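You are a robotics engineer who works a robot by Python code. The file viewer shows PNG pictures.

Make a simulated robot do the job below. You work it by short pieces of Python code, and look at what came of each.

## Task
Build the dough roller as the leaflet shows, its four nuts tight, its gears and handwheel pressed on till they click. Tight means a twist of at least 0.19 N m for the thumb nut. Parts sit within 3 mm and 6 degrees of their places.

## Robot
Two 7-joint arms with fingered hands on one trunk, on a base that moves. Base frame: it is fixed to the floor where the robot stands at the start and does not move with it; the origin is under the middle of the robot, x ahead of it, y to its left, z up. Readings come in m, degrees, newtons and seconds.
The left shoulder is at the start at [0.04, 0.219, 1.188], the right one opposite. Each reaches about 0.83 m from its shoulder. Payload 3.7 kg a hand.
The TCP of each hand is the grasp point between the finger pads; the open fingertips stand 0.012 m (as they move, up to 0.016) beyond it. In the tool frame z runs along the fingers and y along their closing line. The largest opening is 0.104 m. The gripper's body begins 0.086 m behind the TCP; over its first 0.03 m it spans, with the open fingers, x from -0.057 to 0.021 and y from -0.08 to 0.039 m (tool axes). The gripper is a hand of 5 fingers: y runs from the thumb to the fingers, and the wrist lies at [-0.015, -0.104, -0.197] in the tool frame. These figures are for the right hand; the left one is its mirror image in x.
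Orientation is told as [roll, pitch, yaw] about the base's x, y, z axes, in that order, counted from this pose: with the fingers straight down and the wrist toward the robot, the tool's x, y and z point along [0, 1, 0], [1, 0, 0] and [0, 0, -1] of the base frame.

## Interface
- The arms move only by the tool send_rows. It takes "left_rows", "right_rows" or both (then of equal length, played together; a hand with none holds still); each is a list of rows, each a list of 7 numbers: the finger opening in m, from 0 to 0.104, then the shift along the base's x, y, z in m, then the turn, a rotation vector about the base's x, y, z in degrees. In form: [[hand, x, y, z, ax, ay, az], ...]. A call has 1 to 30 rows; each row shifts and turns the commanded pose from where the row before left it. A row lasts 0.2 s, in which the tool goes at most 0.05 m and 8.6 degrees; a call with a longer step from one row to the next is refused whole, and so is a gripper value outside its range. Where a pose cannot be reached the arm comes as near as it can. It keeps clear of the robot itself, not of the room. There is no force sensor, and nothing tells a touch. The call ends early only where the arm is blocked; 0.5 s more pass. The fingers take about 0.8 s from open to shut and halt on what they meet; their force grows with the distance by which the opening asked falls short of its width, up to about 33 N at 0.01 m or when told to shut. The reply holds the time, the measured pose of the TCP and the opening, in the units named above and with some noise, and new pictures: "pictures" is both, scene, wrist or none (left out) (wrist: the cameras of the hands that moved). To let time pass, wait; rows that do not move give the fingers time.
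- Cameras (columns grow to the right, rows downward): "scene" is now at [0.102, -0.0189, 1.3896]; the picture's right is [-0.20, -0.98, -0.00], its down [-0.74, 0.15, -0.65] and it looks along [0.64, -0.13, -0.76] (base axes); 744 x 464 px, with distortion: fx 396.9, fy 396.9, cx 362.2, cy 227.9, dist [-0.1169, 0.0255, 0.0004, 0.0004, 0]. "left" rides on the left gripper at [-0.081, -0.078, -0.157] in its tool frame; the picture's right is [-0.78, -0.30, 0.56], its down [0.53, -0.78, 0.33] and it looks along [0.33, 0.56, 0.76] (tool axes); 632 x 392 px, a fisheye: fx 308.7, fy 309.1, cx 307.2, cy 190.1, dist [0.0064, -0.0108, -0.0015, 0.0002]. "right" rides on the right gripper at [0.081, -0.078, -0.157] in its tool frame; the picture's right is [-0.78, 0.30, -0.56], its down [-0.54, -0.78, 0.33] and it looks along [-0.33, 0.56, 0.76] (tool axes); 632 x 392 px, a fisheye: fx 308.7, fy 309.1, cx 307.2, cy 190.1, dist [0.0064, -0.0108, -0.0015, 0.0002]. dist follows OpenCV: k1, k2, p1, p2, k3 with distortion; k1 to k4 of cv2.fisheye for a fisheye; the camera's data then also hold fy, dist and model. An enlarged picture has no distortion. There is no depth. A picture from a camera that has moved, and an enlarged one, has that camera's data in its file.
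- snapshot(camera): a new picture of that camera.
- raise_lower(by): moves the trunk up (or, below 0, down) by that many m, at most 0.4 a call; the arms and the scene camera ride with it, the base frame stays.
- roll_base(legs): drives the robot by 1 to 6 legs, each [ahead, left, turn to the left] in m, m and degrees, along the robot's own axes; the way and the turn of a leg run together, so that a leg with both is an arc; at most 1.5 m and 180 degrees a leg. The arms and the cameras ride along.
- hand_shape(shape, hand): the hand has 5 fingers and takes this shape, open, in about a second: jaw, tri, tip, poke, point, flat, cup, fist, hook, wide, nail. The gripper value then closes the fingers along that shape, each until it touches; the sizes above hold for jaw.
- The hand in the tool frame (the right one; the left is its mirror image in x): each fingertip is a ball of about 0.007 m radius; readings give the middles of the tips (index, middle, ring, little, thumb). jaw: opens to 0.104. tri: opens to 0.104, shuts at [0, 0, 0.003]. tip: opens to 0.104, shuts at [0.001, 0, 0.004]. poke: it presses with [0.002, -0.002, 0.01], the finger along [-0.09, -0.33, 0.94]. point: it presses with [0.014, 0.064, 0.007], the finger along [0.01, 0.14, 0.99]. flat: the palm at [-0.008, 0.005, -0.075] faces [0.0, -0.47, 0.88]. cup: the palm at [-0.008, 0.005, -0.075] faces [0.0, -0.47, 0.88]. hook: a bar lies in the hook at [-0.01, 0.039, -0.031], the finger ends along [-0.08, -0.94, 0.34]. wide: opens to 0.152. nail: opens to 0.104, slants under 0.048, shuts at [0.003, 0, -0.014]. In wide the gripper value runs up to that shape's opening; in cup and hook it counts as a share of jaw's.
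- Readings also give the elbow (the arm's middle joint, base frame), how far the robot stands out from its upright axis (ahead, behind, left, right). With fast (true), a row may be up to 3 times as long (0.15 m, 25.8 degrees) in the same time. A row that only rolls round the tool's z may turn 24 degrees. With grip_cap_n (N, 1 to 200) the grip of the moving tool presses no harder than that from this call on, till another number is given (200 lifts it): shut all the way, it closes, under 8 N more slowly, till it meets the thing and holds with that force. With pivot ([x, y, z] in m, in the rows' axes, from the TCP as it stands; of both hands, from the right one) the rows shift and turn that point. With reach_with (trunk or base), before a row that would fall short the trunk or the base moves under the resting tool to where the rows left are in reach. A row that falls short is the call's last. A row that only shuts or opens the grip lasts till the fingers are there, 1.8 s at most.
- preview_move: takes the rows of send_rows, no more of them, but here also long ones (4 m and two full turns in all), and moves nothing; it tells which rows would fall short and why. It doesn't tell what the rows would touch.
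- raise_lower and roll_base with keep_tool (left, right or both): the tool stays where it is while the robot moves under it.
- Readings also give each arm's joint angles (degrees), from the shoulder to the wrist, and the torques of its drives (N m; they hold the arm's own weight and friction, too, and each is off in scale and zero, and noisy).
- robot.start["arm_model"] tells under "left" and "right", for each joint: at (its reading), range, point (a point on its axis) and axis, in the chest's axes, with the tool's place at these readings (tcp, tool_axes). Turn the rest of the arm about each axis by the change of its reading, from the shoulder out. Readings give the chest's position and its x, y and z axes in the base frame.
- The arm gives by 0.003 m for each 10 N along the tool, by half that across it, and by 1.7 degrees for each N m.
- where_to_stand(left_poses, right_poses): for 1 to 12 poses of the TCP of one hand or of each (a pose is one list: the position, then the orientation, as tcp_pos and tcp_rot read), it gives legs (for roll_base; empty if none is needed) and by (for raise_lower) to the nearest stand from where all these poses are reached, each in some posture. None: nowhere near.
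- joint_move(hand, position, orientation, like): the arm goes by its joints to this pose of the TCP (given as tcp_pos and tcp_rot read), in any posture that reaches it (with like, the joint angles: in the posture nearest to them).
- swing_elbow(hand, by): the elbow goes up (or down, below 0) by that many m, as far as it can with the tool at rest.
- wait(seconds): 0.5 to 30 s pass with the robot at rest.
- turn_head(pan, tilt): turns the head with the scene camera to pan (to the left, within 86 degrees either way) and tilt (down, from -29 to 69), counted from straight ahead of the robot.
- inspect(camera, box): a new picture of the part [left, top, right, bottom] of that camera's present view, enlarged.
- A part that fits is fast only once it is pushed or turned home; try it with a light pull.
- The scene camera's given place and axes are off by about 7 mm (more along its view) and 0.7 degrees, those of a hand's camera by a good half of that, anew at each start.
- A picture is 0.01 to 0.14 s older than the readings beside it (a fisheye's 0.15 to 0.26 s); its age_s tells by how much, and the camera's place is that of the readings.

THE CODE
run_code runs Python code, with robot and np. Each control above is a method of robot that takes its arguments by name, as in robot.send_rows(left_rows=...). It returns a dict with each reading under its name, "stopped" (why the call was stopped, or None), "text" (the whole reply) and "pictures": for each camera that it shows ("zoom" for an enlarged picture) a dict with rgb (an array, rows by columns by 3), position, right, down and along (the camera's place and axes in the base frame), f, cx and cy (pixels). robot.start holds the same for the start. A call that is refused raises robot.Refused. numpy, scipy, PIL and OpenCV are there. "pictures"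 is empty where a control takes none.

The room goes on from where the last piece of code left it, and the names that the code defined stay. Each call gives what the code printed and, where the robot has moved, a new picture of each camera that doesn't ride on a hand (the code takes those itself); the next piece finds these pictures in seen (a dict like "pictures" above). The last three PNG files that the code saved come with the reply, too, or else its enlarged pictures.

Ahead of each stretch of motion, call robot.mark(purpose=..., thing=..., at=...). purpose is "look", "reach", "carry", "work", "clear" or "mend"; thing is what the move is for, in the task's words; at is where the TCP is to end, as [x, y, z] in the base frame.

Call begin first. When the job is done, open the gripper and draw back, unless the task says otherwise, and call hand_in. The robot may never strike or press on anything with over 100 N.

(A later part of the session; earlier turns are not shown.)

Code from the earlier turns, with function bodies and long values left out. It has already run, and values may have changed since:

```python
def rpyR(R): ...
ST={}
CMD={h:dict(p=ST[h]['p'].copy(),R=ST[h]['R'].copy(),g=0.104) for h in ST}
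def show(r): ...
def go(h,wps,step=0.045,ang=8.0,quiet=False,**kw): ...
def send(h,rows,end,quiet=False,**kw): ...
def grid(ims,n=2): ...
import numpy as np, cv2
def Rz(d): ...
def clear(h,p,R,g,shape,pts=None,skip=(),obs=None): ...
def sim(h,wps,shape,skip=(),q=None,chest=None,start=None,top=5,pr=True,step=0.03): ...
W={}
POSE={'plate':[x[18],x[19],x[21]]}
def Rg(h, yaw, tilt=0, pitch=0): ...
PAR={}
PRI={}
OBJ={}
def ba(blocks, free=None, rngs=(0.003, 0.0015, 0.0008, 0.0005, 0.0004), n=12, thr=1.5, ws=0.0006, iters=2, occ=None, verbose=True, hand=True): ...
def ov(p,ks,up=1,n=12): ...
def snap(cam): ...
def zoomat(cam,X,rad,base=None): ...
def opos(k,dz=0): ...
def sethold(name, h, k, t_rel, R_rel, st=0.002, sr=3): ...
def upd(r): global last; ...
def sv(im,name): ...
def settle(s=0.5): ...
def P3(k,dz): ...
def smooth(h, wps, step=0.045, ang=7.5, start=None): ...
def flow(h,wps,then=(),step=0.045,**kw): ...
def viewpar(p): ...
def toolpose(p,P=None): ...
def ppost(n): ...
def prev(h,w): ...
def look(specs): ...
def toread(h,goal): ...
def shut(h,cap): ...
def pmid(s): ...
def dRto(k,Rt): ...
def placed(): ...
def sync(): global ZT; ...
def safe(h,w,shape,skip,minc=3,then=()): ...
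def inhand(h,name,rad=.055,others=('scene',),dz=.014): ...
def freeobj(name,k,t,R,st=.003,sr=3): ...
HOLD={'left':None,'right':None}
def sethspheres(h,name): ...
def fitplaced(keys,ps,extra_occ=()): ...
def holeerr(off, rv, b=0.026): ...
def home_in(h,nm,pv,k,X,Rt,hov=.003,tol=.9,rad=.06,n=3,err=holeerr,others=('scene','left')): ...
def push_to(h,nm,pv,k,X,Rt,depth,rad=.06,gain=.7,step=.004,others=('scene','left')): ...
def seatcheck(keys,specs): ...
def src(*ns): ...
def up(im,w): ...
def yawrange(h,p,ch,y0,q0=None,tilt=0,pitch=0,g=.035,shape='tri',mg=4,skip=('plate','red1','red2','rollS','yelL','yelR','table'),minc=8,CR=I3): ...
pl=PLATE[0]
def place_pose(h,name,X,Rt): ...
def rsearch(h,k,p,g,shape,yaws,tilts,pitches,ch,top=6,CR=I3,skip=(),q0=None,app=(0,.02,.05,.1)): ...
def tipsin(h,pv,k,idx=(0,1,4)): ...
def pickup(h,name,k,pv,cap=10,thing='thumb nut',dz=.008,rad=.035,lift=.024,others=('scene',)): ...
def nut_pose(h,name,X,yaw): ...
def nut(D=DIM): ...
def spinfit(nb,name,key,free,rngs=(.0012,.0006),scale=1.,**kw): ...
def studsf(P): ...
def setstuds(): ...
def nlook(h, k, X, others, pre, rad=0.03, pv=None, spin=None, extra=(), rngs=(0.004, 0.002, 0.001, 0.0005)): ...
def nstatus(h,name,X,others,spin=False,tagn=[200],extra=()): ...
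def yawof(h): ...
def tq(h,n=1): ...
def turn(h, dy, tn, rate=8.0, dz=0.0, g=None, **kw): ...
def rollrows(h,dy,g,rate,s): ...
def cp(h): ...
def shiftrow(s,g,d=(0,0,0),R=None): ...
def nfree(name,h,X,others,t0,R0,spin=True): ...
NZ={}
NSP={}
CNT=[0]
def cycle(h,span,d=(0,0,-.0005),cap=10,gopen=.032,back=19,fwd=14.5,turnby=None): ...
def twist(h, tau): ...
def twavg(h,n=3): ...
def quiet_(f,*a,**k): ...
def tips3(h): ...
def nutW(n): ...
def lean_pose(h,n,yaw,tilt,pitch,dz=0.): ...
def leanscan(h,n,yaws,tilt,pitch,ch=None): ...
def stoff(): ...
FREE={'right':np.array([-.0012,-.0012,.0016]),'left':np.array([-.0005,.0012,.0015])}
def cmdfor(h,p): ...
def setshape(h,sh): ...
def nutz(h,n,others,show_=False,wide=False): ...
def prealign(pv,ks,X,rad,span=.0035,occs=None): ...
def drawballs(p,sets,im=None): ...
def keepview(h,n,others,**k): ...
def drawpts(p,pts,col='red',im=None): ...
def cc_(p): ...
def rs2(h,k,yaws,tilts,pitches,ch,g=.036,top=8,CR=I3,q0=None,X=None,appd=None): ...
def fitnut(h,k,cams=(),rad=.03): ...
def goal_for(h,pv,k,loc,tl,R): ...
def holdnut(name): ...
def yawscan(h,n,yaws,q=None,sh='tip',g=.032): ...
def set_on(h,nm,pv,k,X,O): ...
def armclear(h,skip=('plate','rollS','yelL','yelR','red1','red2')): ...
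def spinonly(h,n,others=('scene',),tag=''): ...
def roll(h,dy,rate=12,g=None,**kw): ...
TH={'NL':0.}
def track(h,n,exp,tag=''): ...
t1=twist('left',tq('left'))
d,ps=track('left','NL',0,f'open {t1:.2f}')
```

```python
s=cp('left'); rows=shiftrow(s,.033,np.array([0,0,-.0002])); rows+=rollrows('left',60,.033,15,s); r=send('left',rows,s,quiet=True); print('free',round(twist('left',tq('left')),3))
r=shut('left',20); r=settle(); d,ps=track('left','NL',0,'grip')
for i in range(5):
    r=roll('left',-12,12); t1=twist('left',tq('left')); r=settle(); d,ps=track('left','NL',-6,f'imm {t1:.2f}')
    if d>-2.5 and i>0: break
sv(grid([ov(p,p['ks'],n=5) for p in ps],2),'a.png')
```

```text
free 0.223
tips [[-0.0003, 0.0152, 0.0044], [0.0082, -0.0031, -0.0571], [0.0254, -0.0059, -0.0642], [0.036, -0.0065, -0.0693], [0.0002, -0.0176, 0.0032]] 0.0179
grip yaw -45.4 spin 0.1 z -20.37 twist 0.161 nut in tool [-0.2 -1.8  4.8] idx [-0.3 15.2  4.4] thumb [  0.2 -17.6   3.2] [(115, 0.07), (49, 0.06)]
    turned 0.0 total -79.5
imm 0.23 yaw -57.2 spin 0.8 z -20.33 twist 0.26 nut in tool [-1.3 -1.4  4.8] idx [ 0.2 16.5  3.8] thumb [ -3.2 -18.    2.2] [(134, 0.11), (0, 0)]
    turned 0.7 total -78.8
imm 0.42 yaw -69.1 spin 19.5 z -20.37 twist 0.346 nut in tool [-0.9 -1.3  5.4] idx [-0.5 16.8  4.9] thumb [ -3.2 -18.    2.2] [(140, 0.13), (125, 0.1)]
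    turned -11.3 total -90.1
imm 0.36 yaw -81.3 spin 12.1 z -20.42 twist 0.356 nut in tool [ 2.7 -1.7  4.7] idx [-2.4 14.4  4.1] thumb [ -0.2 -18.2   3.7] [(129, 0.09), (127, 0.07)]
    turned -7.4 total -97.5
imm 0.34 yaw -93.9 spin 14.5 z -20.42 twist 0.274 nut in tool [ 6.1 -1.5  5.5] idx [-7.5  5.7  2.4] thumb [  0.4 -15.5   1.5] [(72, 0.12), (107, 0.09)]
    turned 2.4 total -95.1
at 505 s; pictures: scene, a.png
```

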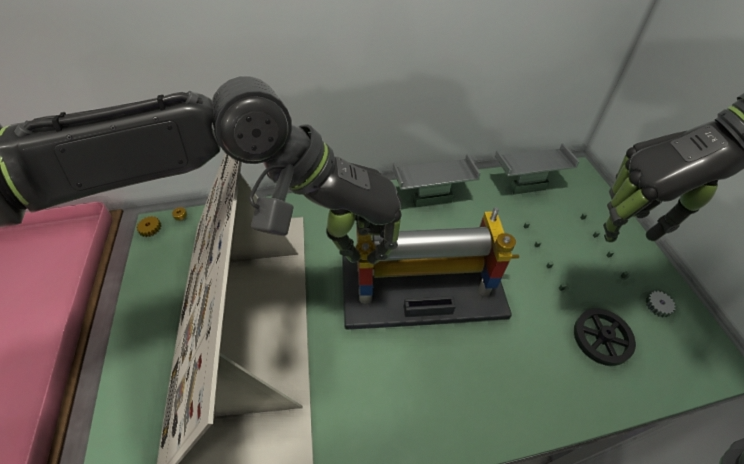

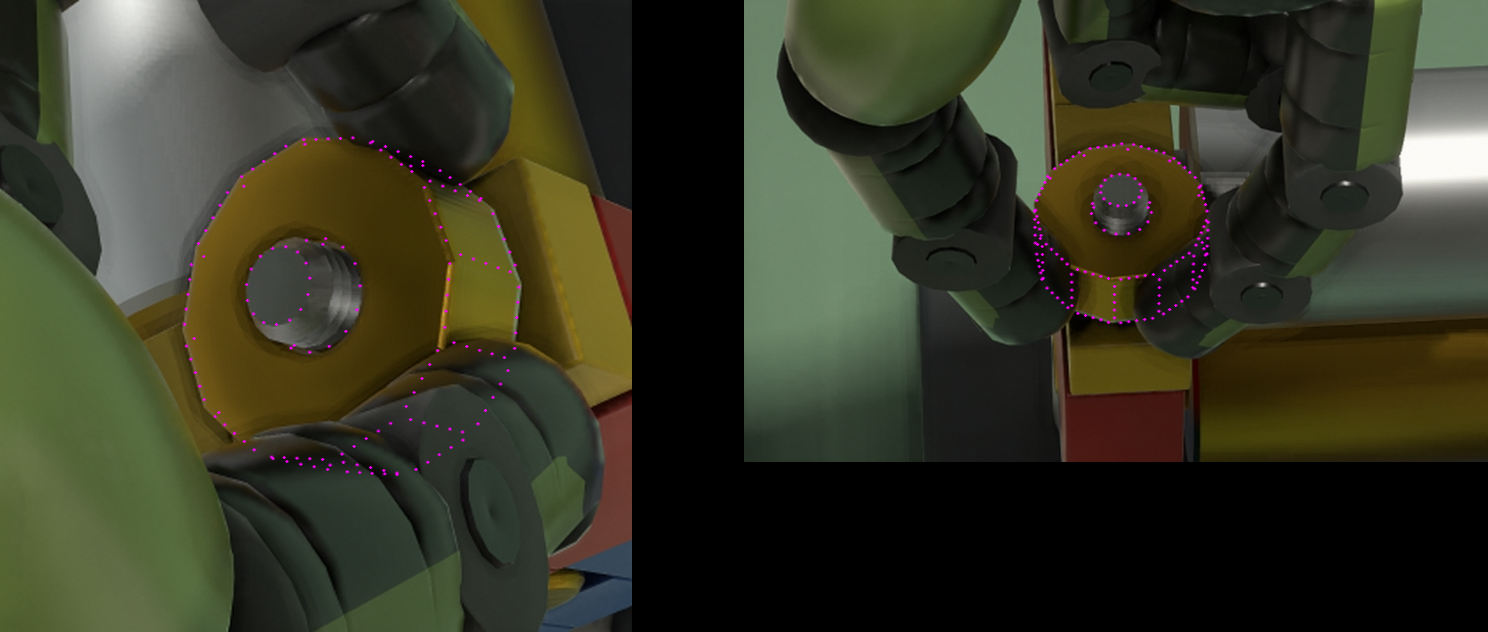

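```python
r=go('left',[(None,None,.034)],quiet=True); r=settle(); d,ps=track('left','NL',0,'open')
def snug(h,n,y_start,cap,ang,rate=12,bias=(-.0012,-.0008,.0045),gopen=.033):
    # swing back to y_start, centre on the nut by the hand camera, pinch, twist, read, open
    s=cp(h); rows=rollrows(h,y_start-yawof(h),gopen,15,s); r=send(h,rows,s,quiet=True); r=settle(); d,ps=track(h,n,0,'ready'); base=twist(h,tq(h))
    tp,tR=toolpose(ps[0]); e=(ppost(n)+[0,0,NZ[n]+.0103]-tp)-tR@np.array(bias); s=cp(h); rows=[]
    if np.linalg.norm(e)>.0008: rows+=shiftrow(s,gopen,e)
    rows+=shiftrow(s,0.); rows+=shiftrow(s,0.); rows+=rollrows(h,-ang,0.,rate,s); r=send(h,rows,s,quiet=True,grip_cap_n=cap); t1=twist(h,tq(h)); tp_=tips3(h); T1=tq(h)
    r=go(h,[(None,None,gopen+.001)],quiet=True); r=settle(); print('twist',round(t1,3),'before',round(base,3),'after',round(twist(h,tq(h)),3),tp_,T1)
    return track(h,n,-ang/3,'open')
ys=(NSP['NL']+15)%30-60; print(ys)
d,ps=snug('left','NL',ys,40,30,rate=15)
sv(grid([ov(p,p['ks'],n=5) for p in ps],2),'a.png')
```

```text
open yaw -93.4 spin 13.3 z -20.29 twist 0.253 nut in tool [ 0.2 -1.5  4.8] idx [-0.2 24.7  3.7] thumb [  0.6 -25.2   3. ] [(156, 0.09), (157, 0.09)]
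    turned -1.3 total -96.4
-31.722647019567717
ready yaw -32.0 spin 11.9 z -20.24 twist 0.218 nut in tool [ 0.3 -0.3  4.5] idx [-1.  22.8  3.7] thumb [  0.6 -25.2   3. ] [(157, 0.1), (76, 0.09)]
    turned -1.4 total -97.8
twist 0.464 before 0.218 after 0.152 [[0.0001, 0.0152, 0.0037], [0.0075, -0.0029, -0.0581], [-0.0079, -0.0159, 0.002]] [13.46 -3.57  9.5   0.08  0.41  2.34 -0.01]
open yaw -62.0 spin 5.5 z -20.21 twist 0.152 nut in tool [-1.8 -0.6  4.4] idx [ 0.5 23.9  3.3] thumb [ -0.1 -25.4   2.8] [(158, 0.07), (46, 0.09)]
    turned -6.4 total -104.1
at 513 s; pictures: scene, a.png
```

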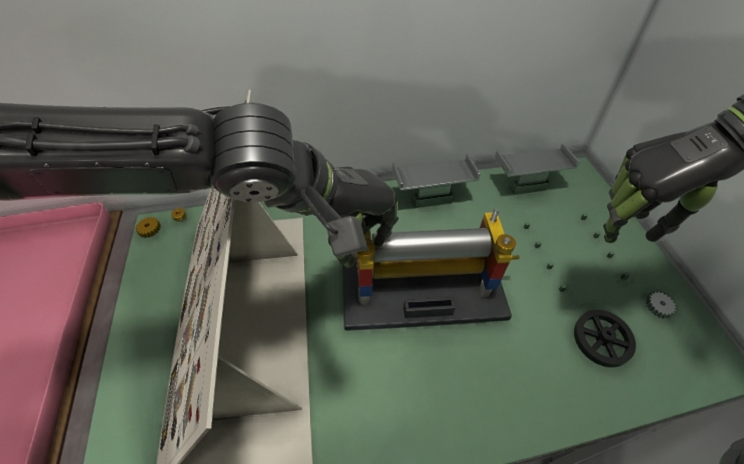

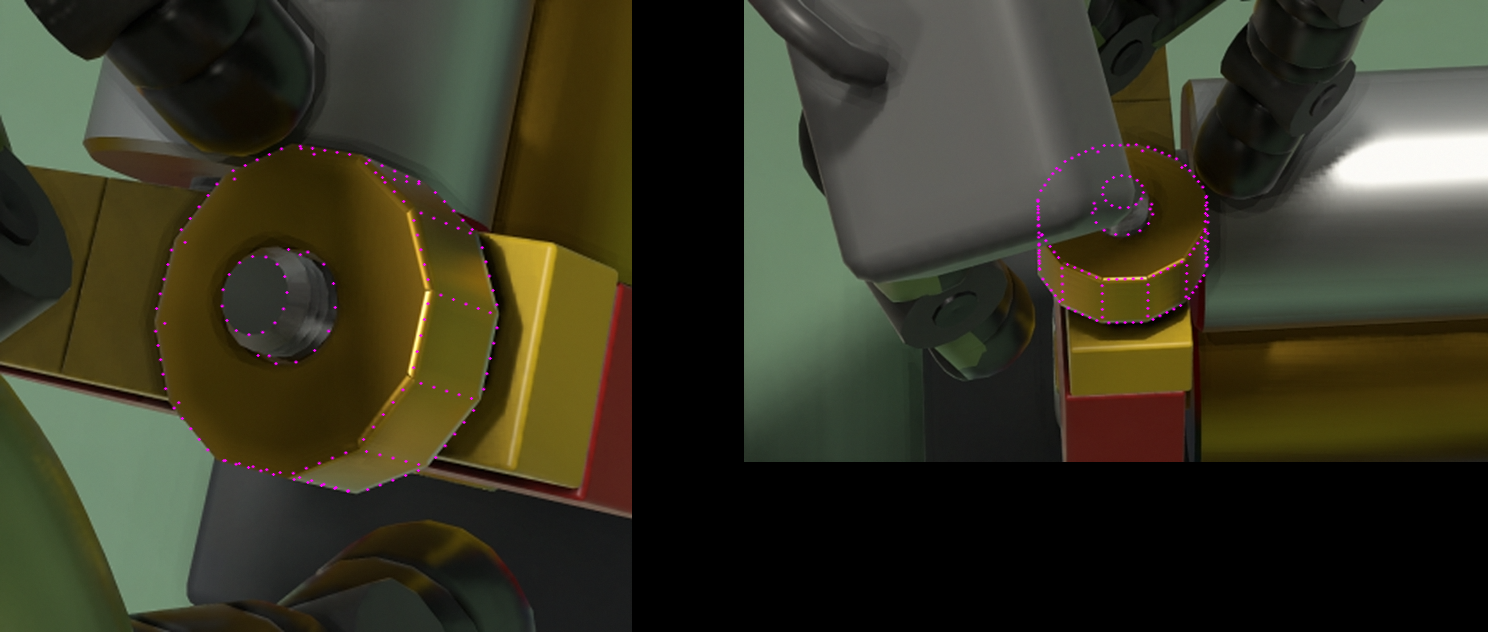

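```python
nutW('NL')
leanscan('left','NL',range(-70,20,10),35,0)
```

```text
-70 [ 110.    6. -111.  121.   43.  -64.   53.] margin 23 0.0 [(5, 'rollS', 'indextip'), (7, 'yelL', 'thumbtip'), (10, 'plate', 'thumbtip'), (17, 'red1', 'thumbtip')]
-60 [ 110.    2. -110.  119.   47.  -73.   60.] margin 25 0.0 [(3, 'rollS', 'indextip'), (6, 'yelL', 'thumbtip'), (10, 'plate', 'thumbtip'), (16, 'red1', 'thumbtip')]
-50 [ 109.   -3. -109.  115.   51.  -80.   66.] margin 20 0.0 [(2, 'rollS', 'indextip'), (5, 'yelL', 'thumbtip'), (10, 'plate', 'thumbtip'), (15, 'red1', 'indextip')]
-40 [ 108.   -7. -108.  110.   56.  -87.   71.] margin 16 0.0 [(1, 'rollS', 'indextip'), (3, 'yelL', 'indextip'), (10, 'plate', 'thumbtip'), (14, 'red1', 'indextip')]
-30 [ 107.  -11. -107.  104.   60.  -94.   75.] margin 12 0.0 [(2, 'rollS', 'indextip'), (2, 'yelL', 'indextip'), (10, 'plate', 'thumbtip'), (14, 'red1', 'indextip')]
-20 [ 107.  -14. -106.   98.   65.  -99.   80.] margin 9 0.0 [(2, 'yelL', 'indextip'), (4, 'rollS', 'indextip'), (10, 'plate', 'thumbtip'), (14, 'red1', 'indextip')]
-10 [ 106.  -17. -107.   91.   69. -103.   84.] margin 6 0.0 [(2, 'yelL', 'indextip'), (7, 'rollS', 'indextip'), (8, 'plate', 'index'), (14, 'red1', 'indextip')]
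0 [ 105.  -20. -107.   84.   74. -107.   87.] margin 3 0.0 [(2, 'yelL', 'indextip'), (7, 'plate', 'index'), (11, 'rollS', 'indextip'), (14, 'red1', 'indextip')]
10 [ 104.  -23. -108.   76.   79. -110.   91.] margin 0 0.0 [(2, 'yelL', 'indextip'), (3, 'plate', 'index'), (14, 'red1', 'indextip'), (15, 'rollS', 'indextip')]
at 513 s; pictures: none, as the robot has not moved
```

```python
def lean_twist(h,n,y0,tilt,pitch,ang=28,cap=28,others=('scene',),via=(),dz=0.):
    p,R=lean_pose(h,n,y0,tilt,pitch,dz); p=p-R@np.array([0,0,.001]); c=cmdfor(h,p)+[0,0,.002]
    w=list(via)+[(c,R,.036)]; ww=smooth(h,w); sk=('nut@'+n,'yelL','yelR','rollS','plate','red1','red2')
    q,end,o,e=sim(h,ww+[(c,Rz(-ang)@R,None)],'tip',skip=sk); assert o[0][0]>=6 and prev(h,ww).startswith('every')
    go(h,ww,ang=8.5,quiet=True); settle(); e,ps=quiet_(nutz,h,n,others,True,wide=True)
    want=p-ppost(n)-[0,0,NZ[n]]; d=want-e; print('fix',d*1000); return d,ps
def lean_go(h,d,ang=28,cap=28):
    s=cp(h); rows=shiftrow(s,s['g'],d)+shiftrow(s,0.)+shiftrow(s,0.); send(h,rows,s,quiet=True,grip_cap_n=cap); print('grip',tips3(h),tq(h))
    r=turn(h,-ang,np.array([0,-.0005,.0045]),rate=7); print('turned',tips3(h),tq(h),((ST[h]['p']-CMD[h]['p'])*1000).round(1),round(twist(h,tq(h)),3))
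    pv=snap(h); z=zoomat(h,ST[h]['p'],.035,pv)
    r=go(h,[(None,None,.038)],quiet=True); print('open',tq(h),round(twist(h,tq(h)),3)); return z
s0=NSP['NL']; z0=NZ['NL']
robot.mark(purpose='work',thing='thumb nut',at=ST['left']['p'].round(4).tolist())
d,ps=lean_twist('left','NL',-39.5,35,3,others=('scene','right'))
```

```text
left n 17 ikerr 0.000 q [ 114.    4. -115.  122.   40.  -63.   62.] elbow [0.54 0.24 1.31] [(24, 'board', 'forearm', 16), (43, 'rollG', 'indextip', 0), (56, 'blue1', 'indextip', 3), (82, 'gusset', 'forearm', 16), (85, 'spL', 'thumbtip', 0)]
prealign 0.18 [ 1.2 -0.4  0.9 -0.3  0.1  0.2]
NUT z -20.43 xy [0.01 0.06] spin 0.7 tcp-nut [-2.95 -1.54 14.53] yaw -39.8 tq [12.46  0.48  6.18 -1.88 -0.61 -0.47 -0.1 ] tp-read [ 0.1  1.6 -1.8]
fix [ 1.5471 -0.6447 -0.0973]
at 515 s; pictures: scene, a.png
```

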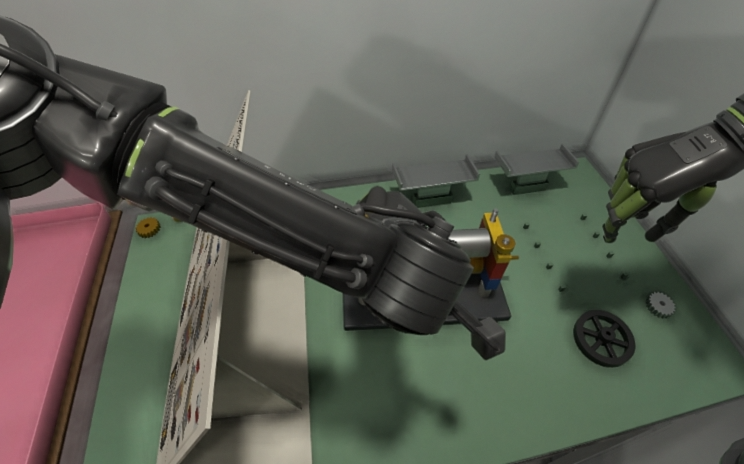

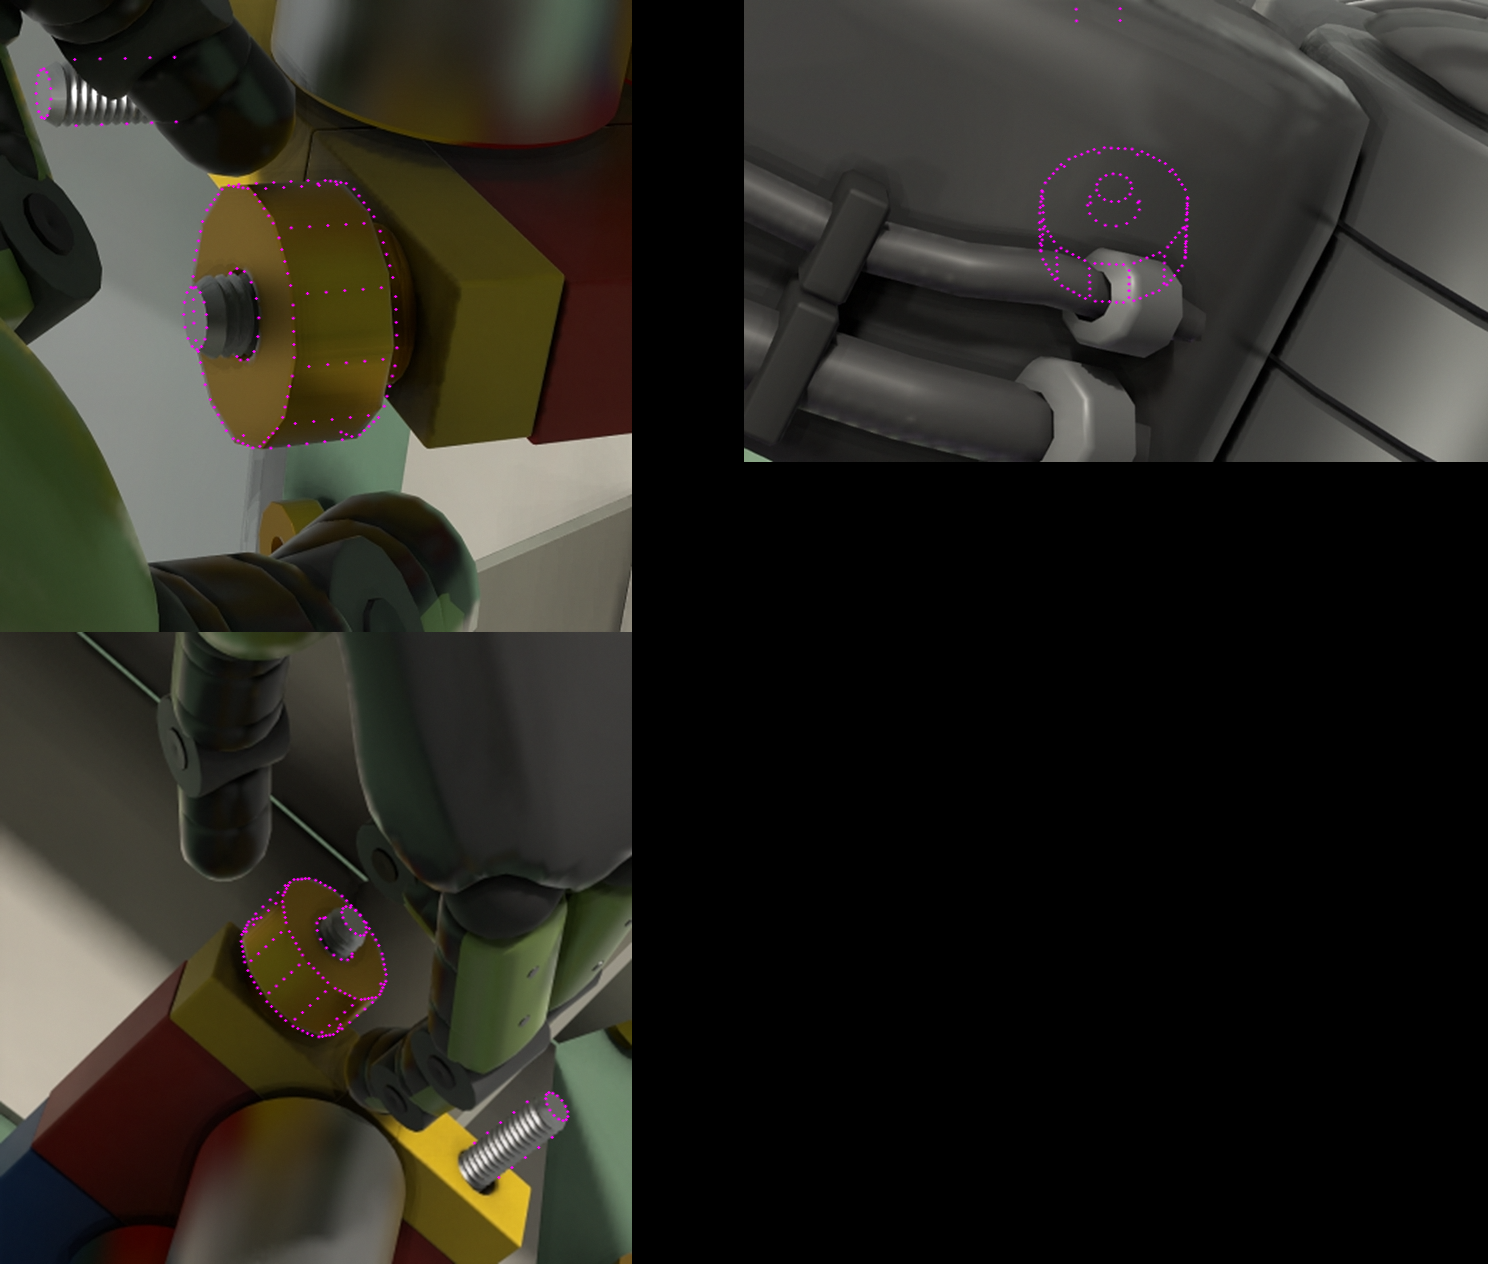

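```python
z=lean_go('left',d,28,28)
robot.mark(purpose='reach',thing='thumb nut',at=[.7,.25,1.17])
c=CMD['left']['p']; w=[(c+[0,0,.04],None,None),([.62,-.05,1.15],Rg('left',-50,15),None),([.65,.08,1.2],Rg('left',-35,5),None),([.72,.25,1.15],Rg('left',-10),None)]
safe('left',w,'tip',('nut@NL','yelL','rollS','plate','red1'),minc=8)
r=flow('left',w,quiet=True); r=settle()
NSP['NL']=s0; NZ['NL']=z0
def spinfar(n,cams=('scene',)):
    X=ppost(n); CNT[0]+=1; name=f'nf{CNT[0]}'; k=freeobj(name,'nutNR',X+[0,0,NZ[n]],Rz(NSP.get(n,0)),.0002,.3); PRI[name+'.r2']=(0,.5); PRI[name+'.t2']=(X[2]+NZ[n],.001); ps=[]; nb=[]
    for cam in cams:
        p=zoomat(cam,opos(k,.01),.03); p['ks']=[k,'studs']; p['occ']=[W['board']]; p2=dict(p); p2['occ']=[W['board'],OBJ[k][0](PAR)]; ps.append(p); nb+=[(p,k),(p2,'studs')]
        for m in viewpar(p)[:3]: PRI[m]=(0,.002)
    vs=set(sum([viewpar(p)[:6] for p in ps],[])); fr=lambda m:m in vs or m.startswith(name+'.')
    ba(nb,free=lambda m:m in vs,rngs=(.004,.002,.001),verbose=False,n=5); spinfit(nb,k,name+'.r2',fr,scale=np.pi/180); ba(nb,free=fr,rngs=(.0008,.0005),verbose=False,n=8)
    _,t,R=OBJ[k][0](PAR); sp=np.degrees(np.arctan2(R[1,0],R[0,0]))%30; print(n,'spin',round(sp,1),'z',round((t[2]-X[2])*1000,2),[(s[2],s[3]) for s in ba.stats]); return sp,ps
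sp,ps=spinfar('NL'); sp2,ps2=spinfar('NR')
sv(grid([z,ov(ps[0],ps[0]['ks'],n=5),ov(ps2[0],ps2[0]['ks'],n=5)],2),'a.png')
```

```text
grip [[-0.0005, 0.0142, 0.0035], [0.0082, -0.0028, -0.0537], [-0.0007, -0.0164, 0.0025]] [12.53  0.28  6.57 -1.81 -0.85 -0.43 -0.07]
turned [[-0.0003, 0.0158, 0.0043], [0.0081, -0.0015, -0.0588], [-0.0036, -0.0162, 0.0021]] [12.75  0.74  7.06 -2.42 -1.11 -0.33 -0.2 ] [-5.2  0.1  0.8] 0.107
open [12.6  -0.84  6.62 -1.32 -0.71 -0.15 -0.07] 0.015
left n 26 ikerr 0.000 q [113.  56. -89. 104.  84. -77.  40.] elbow [0.43 0.49 1.26] [(34, 'board', 'forearm', 0), (66, 'rollG', 'indextip', 0), (77, 'blue1', 'thumbtip', 0), (92, 'gusset', 'forearm', 0), (106, 'spL', 'thumbtip', 0)]
NL spin 2.4 z -20.31 [(216, 0.07), (26, 0.03)]
NR spin 4.9 z -20.43 [(210, 0.09), (26, 0.03)]
at 524 s; pictures: scene, a.png
```

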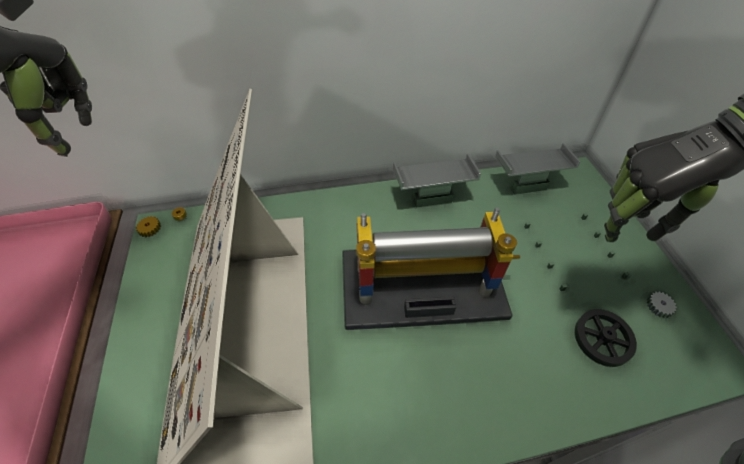

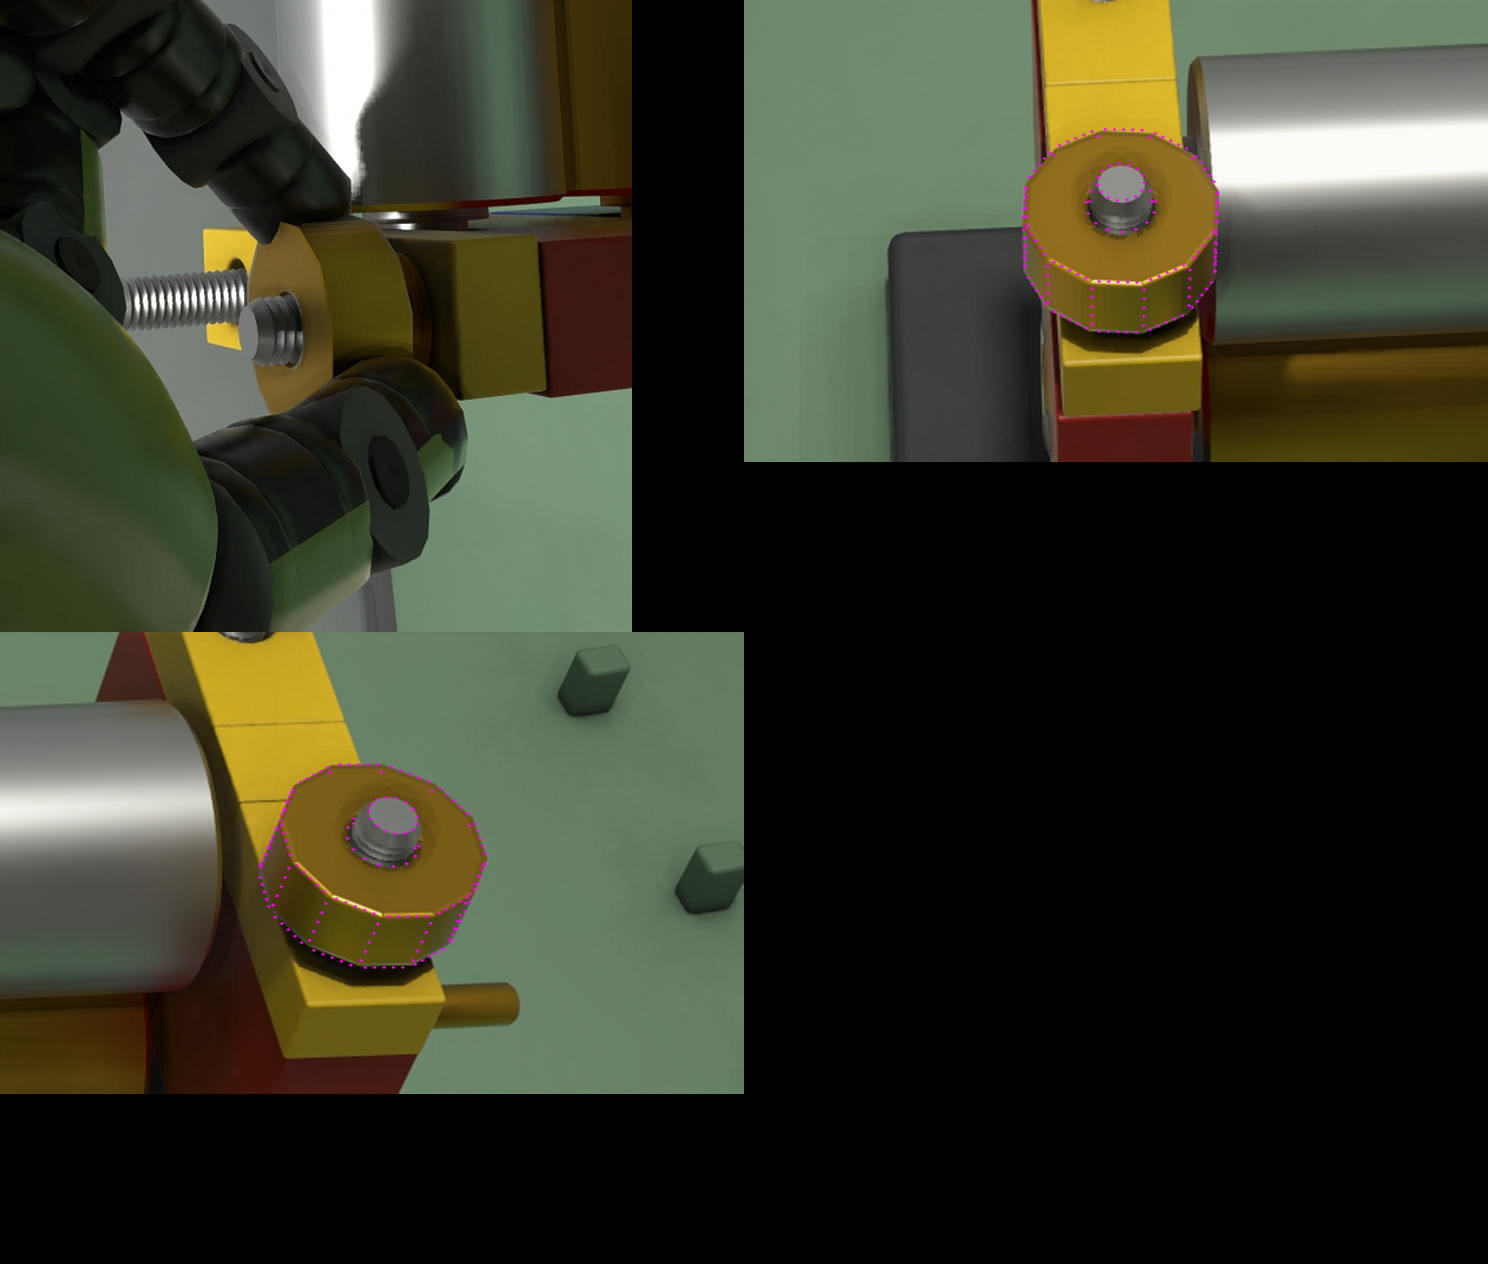

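```python
NSP['NL']=2.4; NSP['NR']=4.9
X_=P3('nutFL',.0145); obs={q:W[q] for q in('board','gusset','backwall','gearG','pink')}
for y in(10,20,30,40,50,60): print(y,[clear('left',X_+[0,0,a],Rg('left',y),.037,'tip',obs=obs)[:2] for a in(0,.05)])
ph=P3('nutFL',.075)+[-.008,.005,0]
w=[([.8,.26,1.03],Rg('left',20),None),(ph,Rg('left',30),.038)]
safe('left',w,'tip',(),minc=8)
robot.mark(purpose='reach',thing='thumb nut',at=X_.round(4).tolist())
r=flow('left',w,quiet=True); r=settle(); show(r)
PRI['nutFL.x']=(PAR['nutFL.x'],.004); PRI['nutFL.y']=(PAR['nutFL.y'],.004)
pv=fitnut('left','nutFL',cams=('scene',))
B,ps,nb=look([('scene',opos(pl,.04),.13,[pl]),('scene',opos('tray1'),.08,['tray1']),('scene',opos('tray2'),.08,['tray2']),('scene',opos('wheel'),.06,['wheel']),('scene',pmid('L'),.05,['studs']),('scene',pmid('R'),.05,['studs'])])
for p in ps: p['occ']=placed()
P0={m:PAR[pl+m] for m in('.x','.y','.a')}; PR0={m:PRI[pl+m] for m in P0}; vs=viewpar(ps[0])[:6]
for m in P0: PRI[pl+m]=(P0[m],1 if m=='.a' else .003)
for m in vs[:3]: PRI[m]=(0,.003)
ba(nb,free=lambda m:m in vs or m.startswith(pl+'.'),rngs=(.004,.002,.0008)); print('plate moved',[round((PAR[pl+m]-P0[m])*(1 if m=='.a' else 1000),2) for m in P0],[round(ba.sd[pl+m]*(1 if m=='.a' else 1000),2) for m in P0])
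for m in P0: PAR[pl+m]=P0[m]; PRI[pl+m]=PR0[m]
```

```text
10 [[(3, 'board', 'camera'), (10, 'backwall', 'index')], [(10, 'backwall', 'index'), (28, 'board', 'camera')]]
20 [[(-5, 'board', 'camera'), (11, 'backwall', 'index')], [(11, 'backwall', 'index'), (19, 'board', 'camera')]]
30 [[(-9, 'board', 'camera'), (13, 'backwall', 'index')], [(13, 'backwall', 'index'), (15, 'board', 'camera')]]
40 [[(5, 'board', 'camera'), (16, 'backwall', 'index')], [(16, 'backwall', 'index'), (21, 'board', 'camera')]]
50 [[(13, 'board', 'thumb'), (15, 'gusset', 'thumbtip')], [(19, 'backwall', 'index'), (36, 'board', 'thumb')]]
60 [[(2, 'backwall', 'camera'), (13, 'board', 'flange')], [(2, 'backwall', 'camera'), (35, 'board', 'thumb')]]
left n 14 ikerr 0.000 q [  91.   32. -103.   76.   56.  -71.   84.] elbow [0.53 0.39 1.19] [(21, 'backwall', 'index', 13), (23, 'board', 'camera', 13), (49, 'nutFL', 'indextip', 13), (60, 'gearG', 'indextip', 13), (63, 'table', 'indextip', 13)]
left [0.8448 0.247  0.9327] [ 0.1  0.  29.5] gap 0.0392 err [-1.   0.6  1.5]
right [ 0.5288 -0.3713  1.052 ] [ 0.2 -0.2 80.3] gap 0.0416 err [-1.2 -1.3  2. ]
[('nutFL', 'left', 136, 0.1), ('nutFL', 'scene', 128, 0.2)]
[0.8508, 0.2421, -0.7276] in tool [-10.3   3.7  65.7]
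[('plate3', 'scene', 333, 0.29), ('tray1', 'scene', 192, 0.39), ('tray2', 'scene', 178, 0.59), ('wheel', 'scene', 159, 0.24), ('studs', 'scene', 100, 0.33), ('studs', 'scene', 99, 0.18)]
plate moved [-0.54, -0.55, -0.06] [np.float64(0.23), np.float64(0.14), np.float64(0.06)]
at 527 s; pictures: scene, a.png
```

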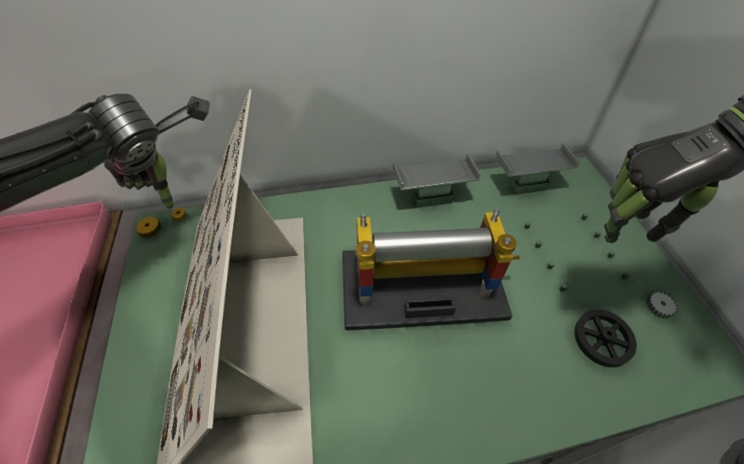

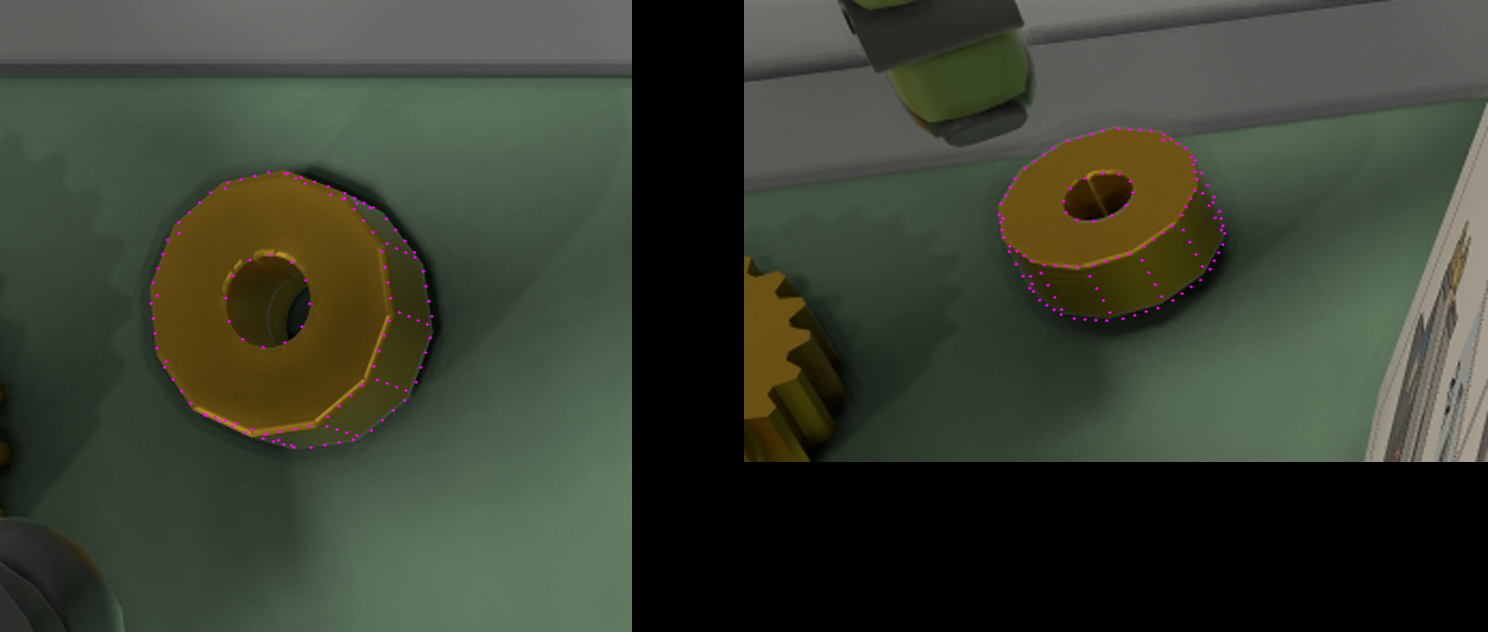

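```python
sync(); X_=P3('nutFL',.0098)
for y in(-15.7,14.3,44.3):
    for t in(-12,-6,0):
        R=Rg('left',y,t); p=X_-R@np.array([0,-.0005,.004]); print(y,t,clear('left',p,R,.036,'tip',obs=obs)[:3])
```

```text
-15.7 -12 [(4, 'backwall', 'palm'), (23, 'gearG', 'thumb'), (34, 'board', 'thumbtip')]
-15.7 -6 [(6, 'backwall', 'palm'), (24, 'gearG', 'thumbtip'), (34, 'board', 'thumbtip')]
-15.7 0 [(9, 'backwall', 'palm'), (24, 'gearG', 'thumbtip'), (29, 'gusset', 'camera')]
14.3 -12 [(15, 'backwall', 'index'), (22, 'board', 'thumbtip'), (22, 'gusset', 'thumbtip')]
14.3 -6 [(14, 'backwall', 'index'), (19, 'board', 'camera'), (22, 'gusset', 'thumbtip')]
14.3 0 [(-1, 'board', 'camera'), (13, 'backwall', 'index'), (22, 'gusset', 'thumbtip')]
44.3 -12 [(15, 'board', 'thumb'), (15, 'gusset', 'thumbtip'), (21, 'gearG', 'index')]
44.3 -6 [(10, 'board', 'camera'), (15, 'gusset', 'thumbtip'), (22, 'gearG', 'index')]
44.3 0 [(11, 'board', 'camera'), (15, 'gusset', 'thumbtip'), (20, 'backwall', 'index')]
at 527 s; pictures: none, as the robot has not moved
```

```python
R=Rg('left',44.3); goal=goal_for('left',pv,'nutFL',(0,0,.0095),(0,-.0005,.004),R); c=toread('left',goal)
w=[(c+[0,0,.042],R,.036),(c+[0,0,.015],None,None)]; th=[(c,None,None,.008)]
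safe('left',w,'tip',('nutFL','table'),minc=8,then=th)
r=flow('left',w,then=th,quiet=True); r=settle(); print((goal-ST['left']['p'])*1000,tips3('left'))
pv=fitnut('left','nutFL'); tp,tR=toolpose(pv); e=tR.T@(opos('nutFL',.0098)-tp)-[0,-.0005,.004]; print(e*1000)
def pickup(h,name,k,pv,cap=10,thing='thumb nut',dz=.008,rad=.035,lift=.024,others=('scene',),fix=None,ldir=(0,0,1.)):
    tp,tR=toolpose(pv); _,t,Ro=OBJ[k][0](PAR); s=cp(h); rows=[]
    if fix is not None: rows+=shiftrow(s,s['g'],fix); tp=tp+fix
    rl=(tR.T@(t-tp),tR.T@Ro); rows+=shiftrow(s,0.)+shiftrow(s,0.); r=send(h,rows,s,quiet=True,grip_cap_n=cap); print('shut',tips3(h))
    ld=np.array(ldir,float); robot.mark(purpose='carry',thing=thing,at=(ST[h]['p']+ld*lift).round(4).tolist())
    go(h,[(CMD[h]['p']+ld*.006,None,None,.003),(CMD[h]['p']+ld*lift,None,None,.009)],quiet=True); r=settle(); print(tips3(h))
    sethold(name,h,k,*rl,.002,4); PRI[name+'.r2']=(0,.1); print(rl[0]*1000); return inhand(h,name,rad=rad,dz=dz,others=others)
pv,k,ps=pickup('left','n3','nutFL',pv,others=(),fix=tR@e if np.linalg.norm(e)>.0014 else None); sv(grid([ov(p,p['ks'],n=4) for p in ps],2),'b.png')
```

```text
left n 7 ikerr 0.000 q [  84.   23. -104.   64.   54.  -74.   97.] elbow [0.54 0.35 1.15] [(12, 'board', 'thumb', 6), (15, 'gusset', 'thumbtip', 6), (16, 'backwall', 'index', 3), (30, 'gearG', 'ring', 6), (86, 'pink', 'little', 6)]
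[ 1.018   0.6417 -1.4998] [[0.0002, 0.0247, 0.0046], [0.0092, -0.0047, -0.0469], [-0.0002, -0.0262, 0.0035]]
[('nutFL', 'left', 132, 0.09)]
[0.8515, 0.2403, -2.9395] in tool [-0.6 -0.1  3.9]
[-0.5716  0.3836  0.6086]
shut [[0.0004, 0.0195, 0.0052], [0.0092, -0.0047, -0.0469], [-0.0004, -0.0177, 0.0034]]
[[-0.0003, 0.017, 0.0051], [0.008, -0.0034, -0.0594], [-0.0005, -0.017, 0.0025]]
[-0.537  -0.1459 14.4085]
[('n3@531.2', 'left', 282, 0.14)]
in hand [ 0.5357  0.6925 16.5997] [0.5537 1.3395 2.5046] gap 0.0171
at 531 s; pictures: scene, a.png, b.png
```

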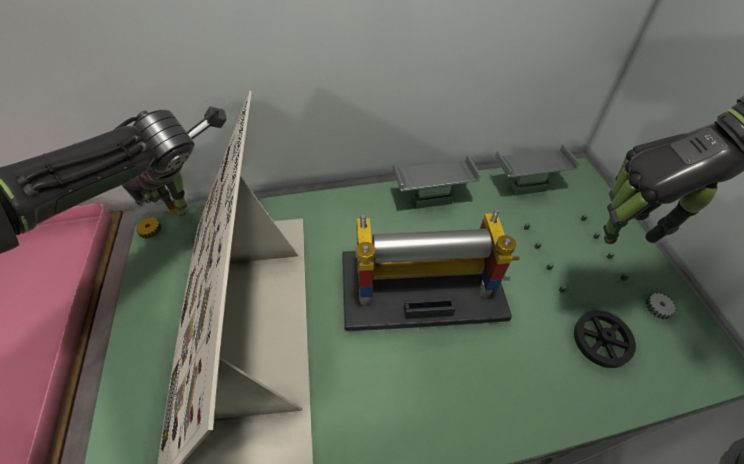

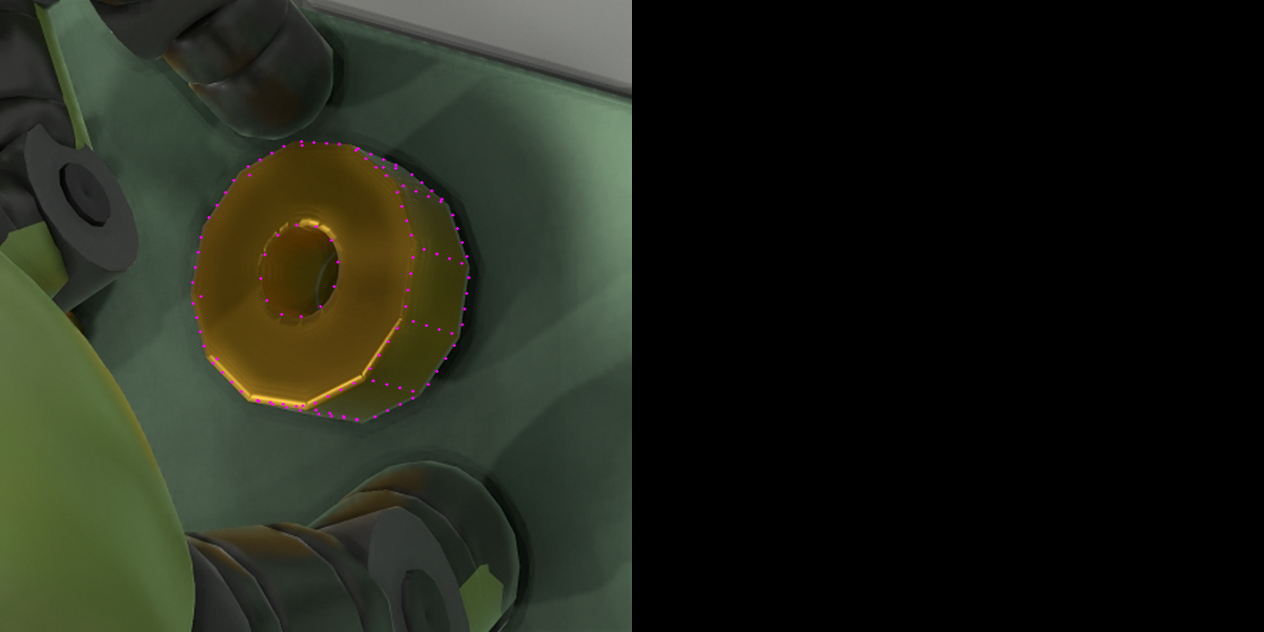

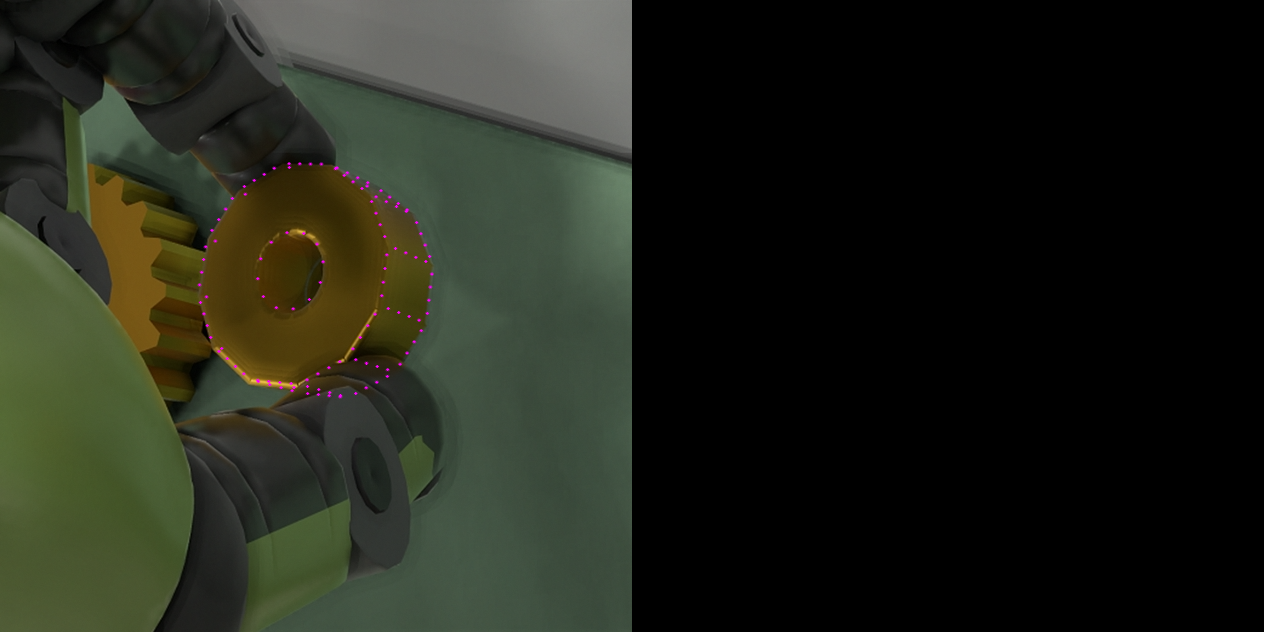

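```python
POSE.pop('nutFL'); W.pop('nutFL'); sethspheres('left','n3'); X=ppost('FL'); pN,RN=nut_pose('left','n3',X+[0,0,.006],35); pN=pN-FREE['left']; c=CMD['left']['p']
lw=smooth('left',[(c+[-.012,.012,.07],None,None),([.77,.25,1.1],Rg('left',25),None),([.71,.14,1.195],Rg('left',15),None),([.675,-.02,1.175],Rg('left',20),None),(pN+[0,0,.07],Rg('left',30),None),(pN+[0,0,.012],RN,None)])+[(pN,None,None,.007)]
q,end,o,e=sim('left',lw,'tip'); print(len(lw),prev('left',lw)); H_=HOLD['left']; HOLD['left']=None
yawscan('left','FL',range(50,-140,-15),q=q); HOLD['left']=H_
```

```text
left n 35 ikerr 0.000 q [ 106.   -9. -101.   85.   76. -100.  126.] elbow [0.55 0.17 1.27] [(2, 'plate', 'held', 34), (19, 'backwall', 'index', 0), (21, 'yelL', 'held', 34), (25, 'board', 'camera', 0), (28, 'rollS', 'held', 34)]
18 every row is in reach
50 [ 103.  -14. -104.   75.   81. -104.  135.] margin 9 0.0001 [(4, 'rollS', 'thumbtip'), (11, 'plate', 'thumbtip'), (25, 'nut@NL', 'thumbtip')]
35 [ 104.  -10. -104.   84.   76.  -97.  127.] margin 13 0.0 [(2, 'rollS', 'thumbtip'), (11, 'plate', 'thumbtip'), (18, 'nut@NL', 'thumb')]
20 [ 105.   -5. -105.   91.   72.  -90.  117.] margin 18 0.0 [(2, 'rollS', 'thumbtip'), (11, 'nut@NL', 'thumb'), (11, 'plate', 'thumbtip')]
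5 [ 106.   -0. -105.   97.   67.  -82.  106.] margin 23 0.0 [(4, 'rollS', 'thumbtip'), (6, 'nut@NL', 'thumb'), (11, 'plate', 'thumb')]
-10 [ 105.    5. -105.  101.   64.  -73.   94.] margin 28 0.0001 [(5, 'nut@NL', 'thumb'), (9, 'plate', 'thumb'), (9, 'rollS', 'thumbtip')]
-25 [ 105.    9. -105.  102.   64.  -63.   79.] margin 32 0.0002 [(7, 'nut@NL', 'thumb'), (11, 'plate', 'thumbtip'), (14, 'rollS', 'thumbtip')]
-40 [ 104.   13. -105.  102.   69.  -53.   61.] margin 36 0.0 [(11, 'plate', 'thumbtip'), (13, 'nut@NL', 'thumb'), (16, 'rollS', 'thumbtip')]
-55 [ 103.   15. -105.   99.   79.  -45.   37.] margin 38 0.0 [(11, 'plate', 'thumbtip'), (18, 'rollS', 'thumbtip'), (20, 'nut@NL', 'thumb')]
-70 [ 100.   16. -102.   94.   94.  -44.    9.] margin 39 0.0 [(11, 'plate', 'thumbtip'), (18, 'rollS', 'indextip'), (21, 'board', 'flange')]
-85 [ 95.  15. -97.  87. 106. -49. -18.] margin 38 0.0 [(11, 'plate', 'thumbtip'), (14, 'rollS', 'indextip'), (19, 'board', 'flange')]
-100 [ 91.  13. -92.  79. 114. -59. -40.] margin 36 0.0 [(10, 'rollS', 'indextip'), (11, 'plate', 'thumbtip'), (21, 'board', 'forearm')]
-115 [ 89.   8. -88.  70. 120. -70. -59.] margin 31 0.0 [(6, 'rollS', 'indextip'), (11, 'plate', 'thumbtip'), (18, 'board', 'camera')]
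-130 [ 89.   3. -87.  59. 123. -82. -75.] margin 26 0.0 [(3, 'rollS', 'indextip'), (11, 'plate', 'thumbtip'), (13, 'board', 'camera')]
at 531 s; pictures: scene
```

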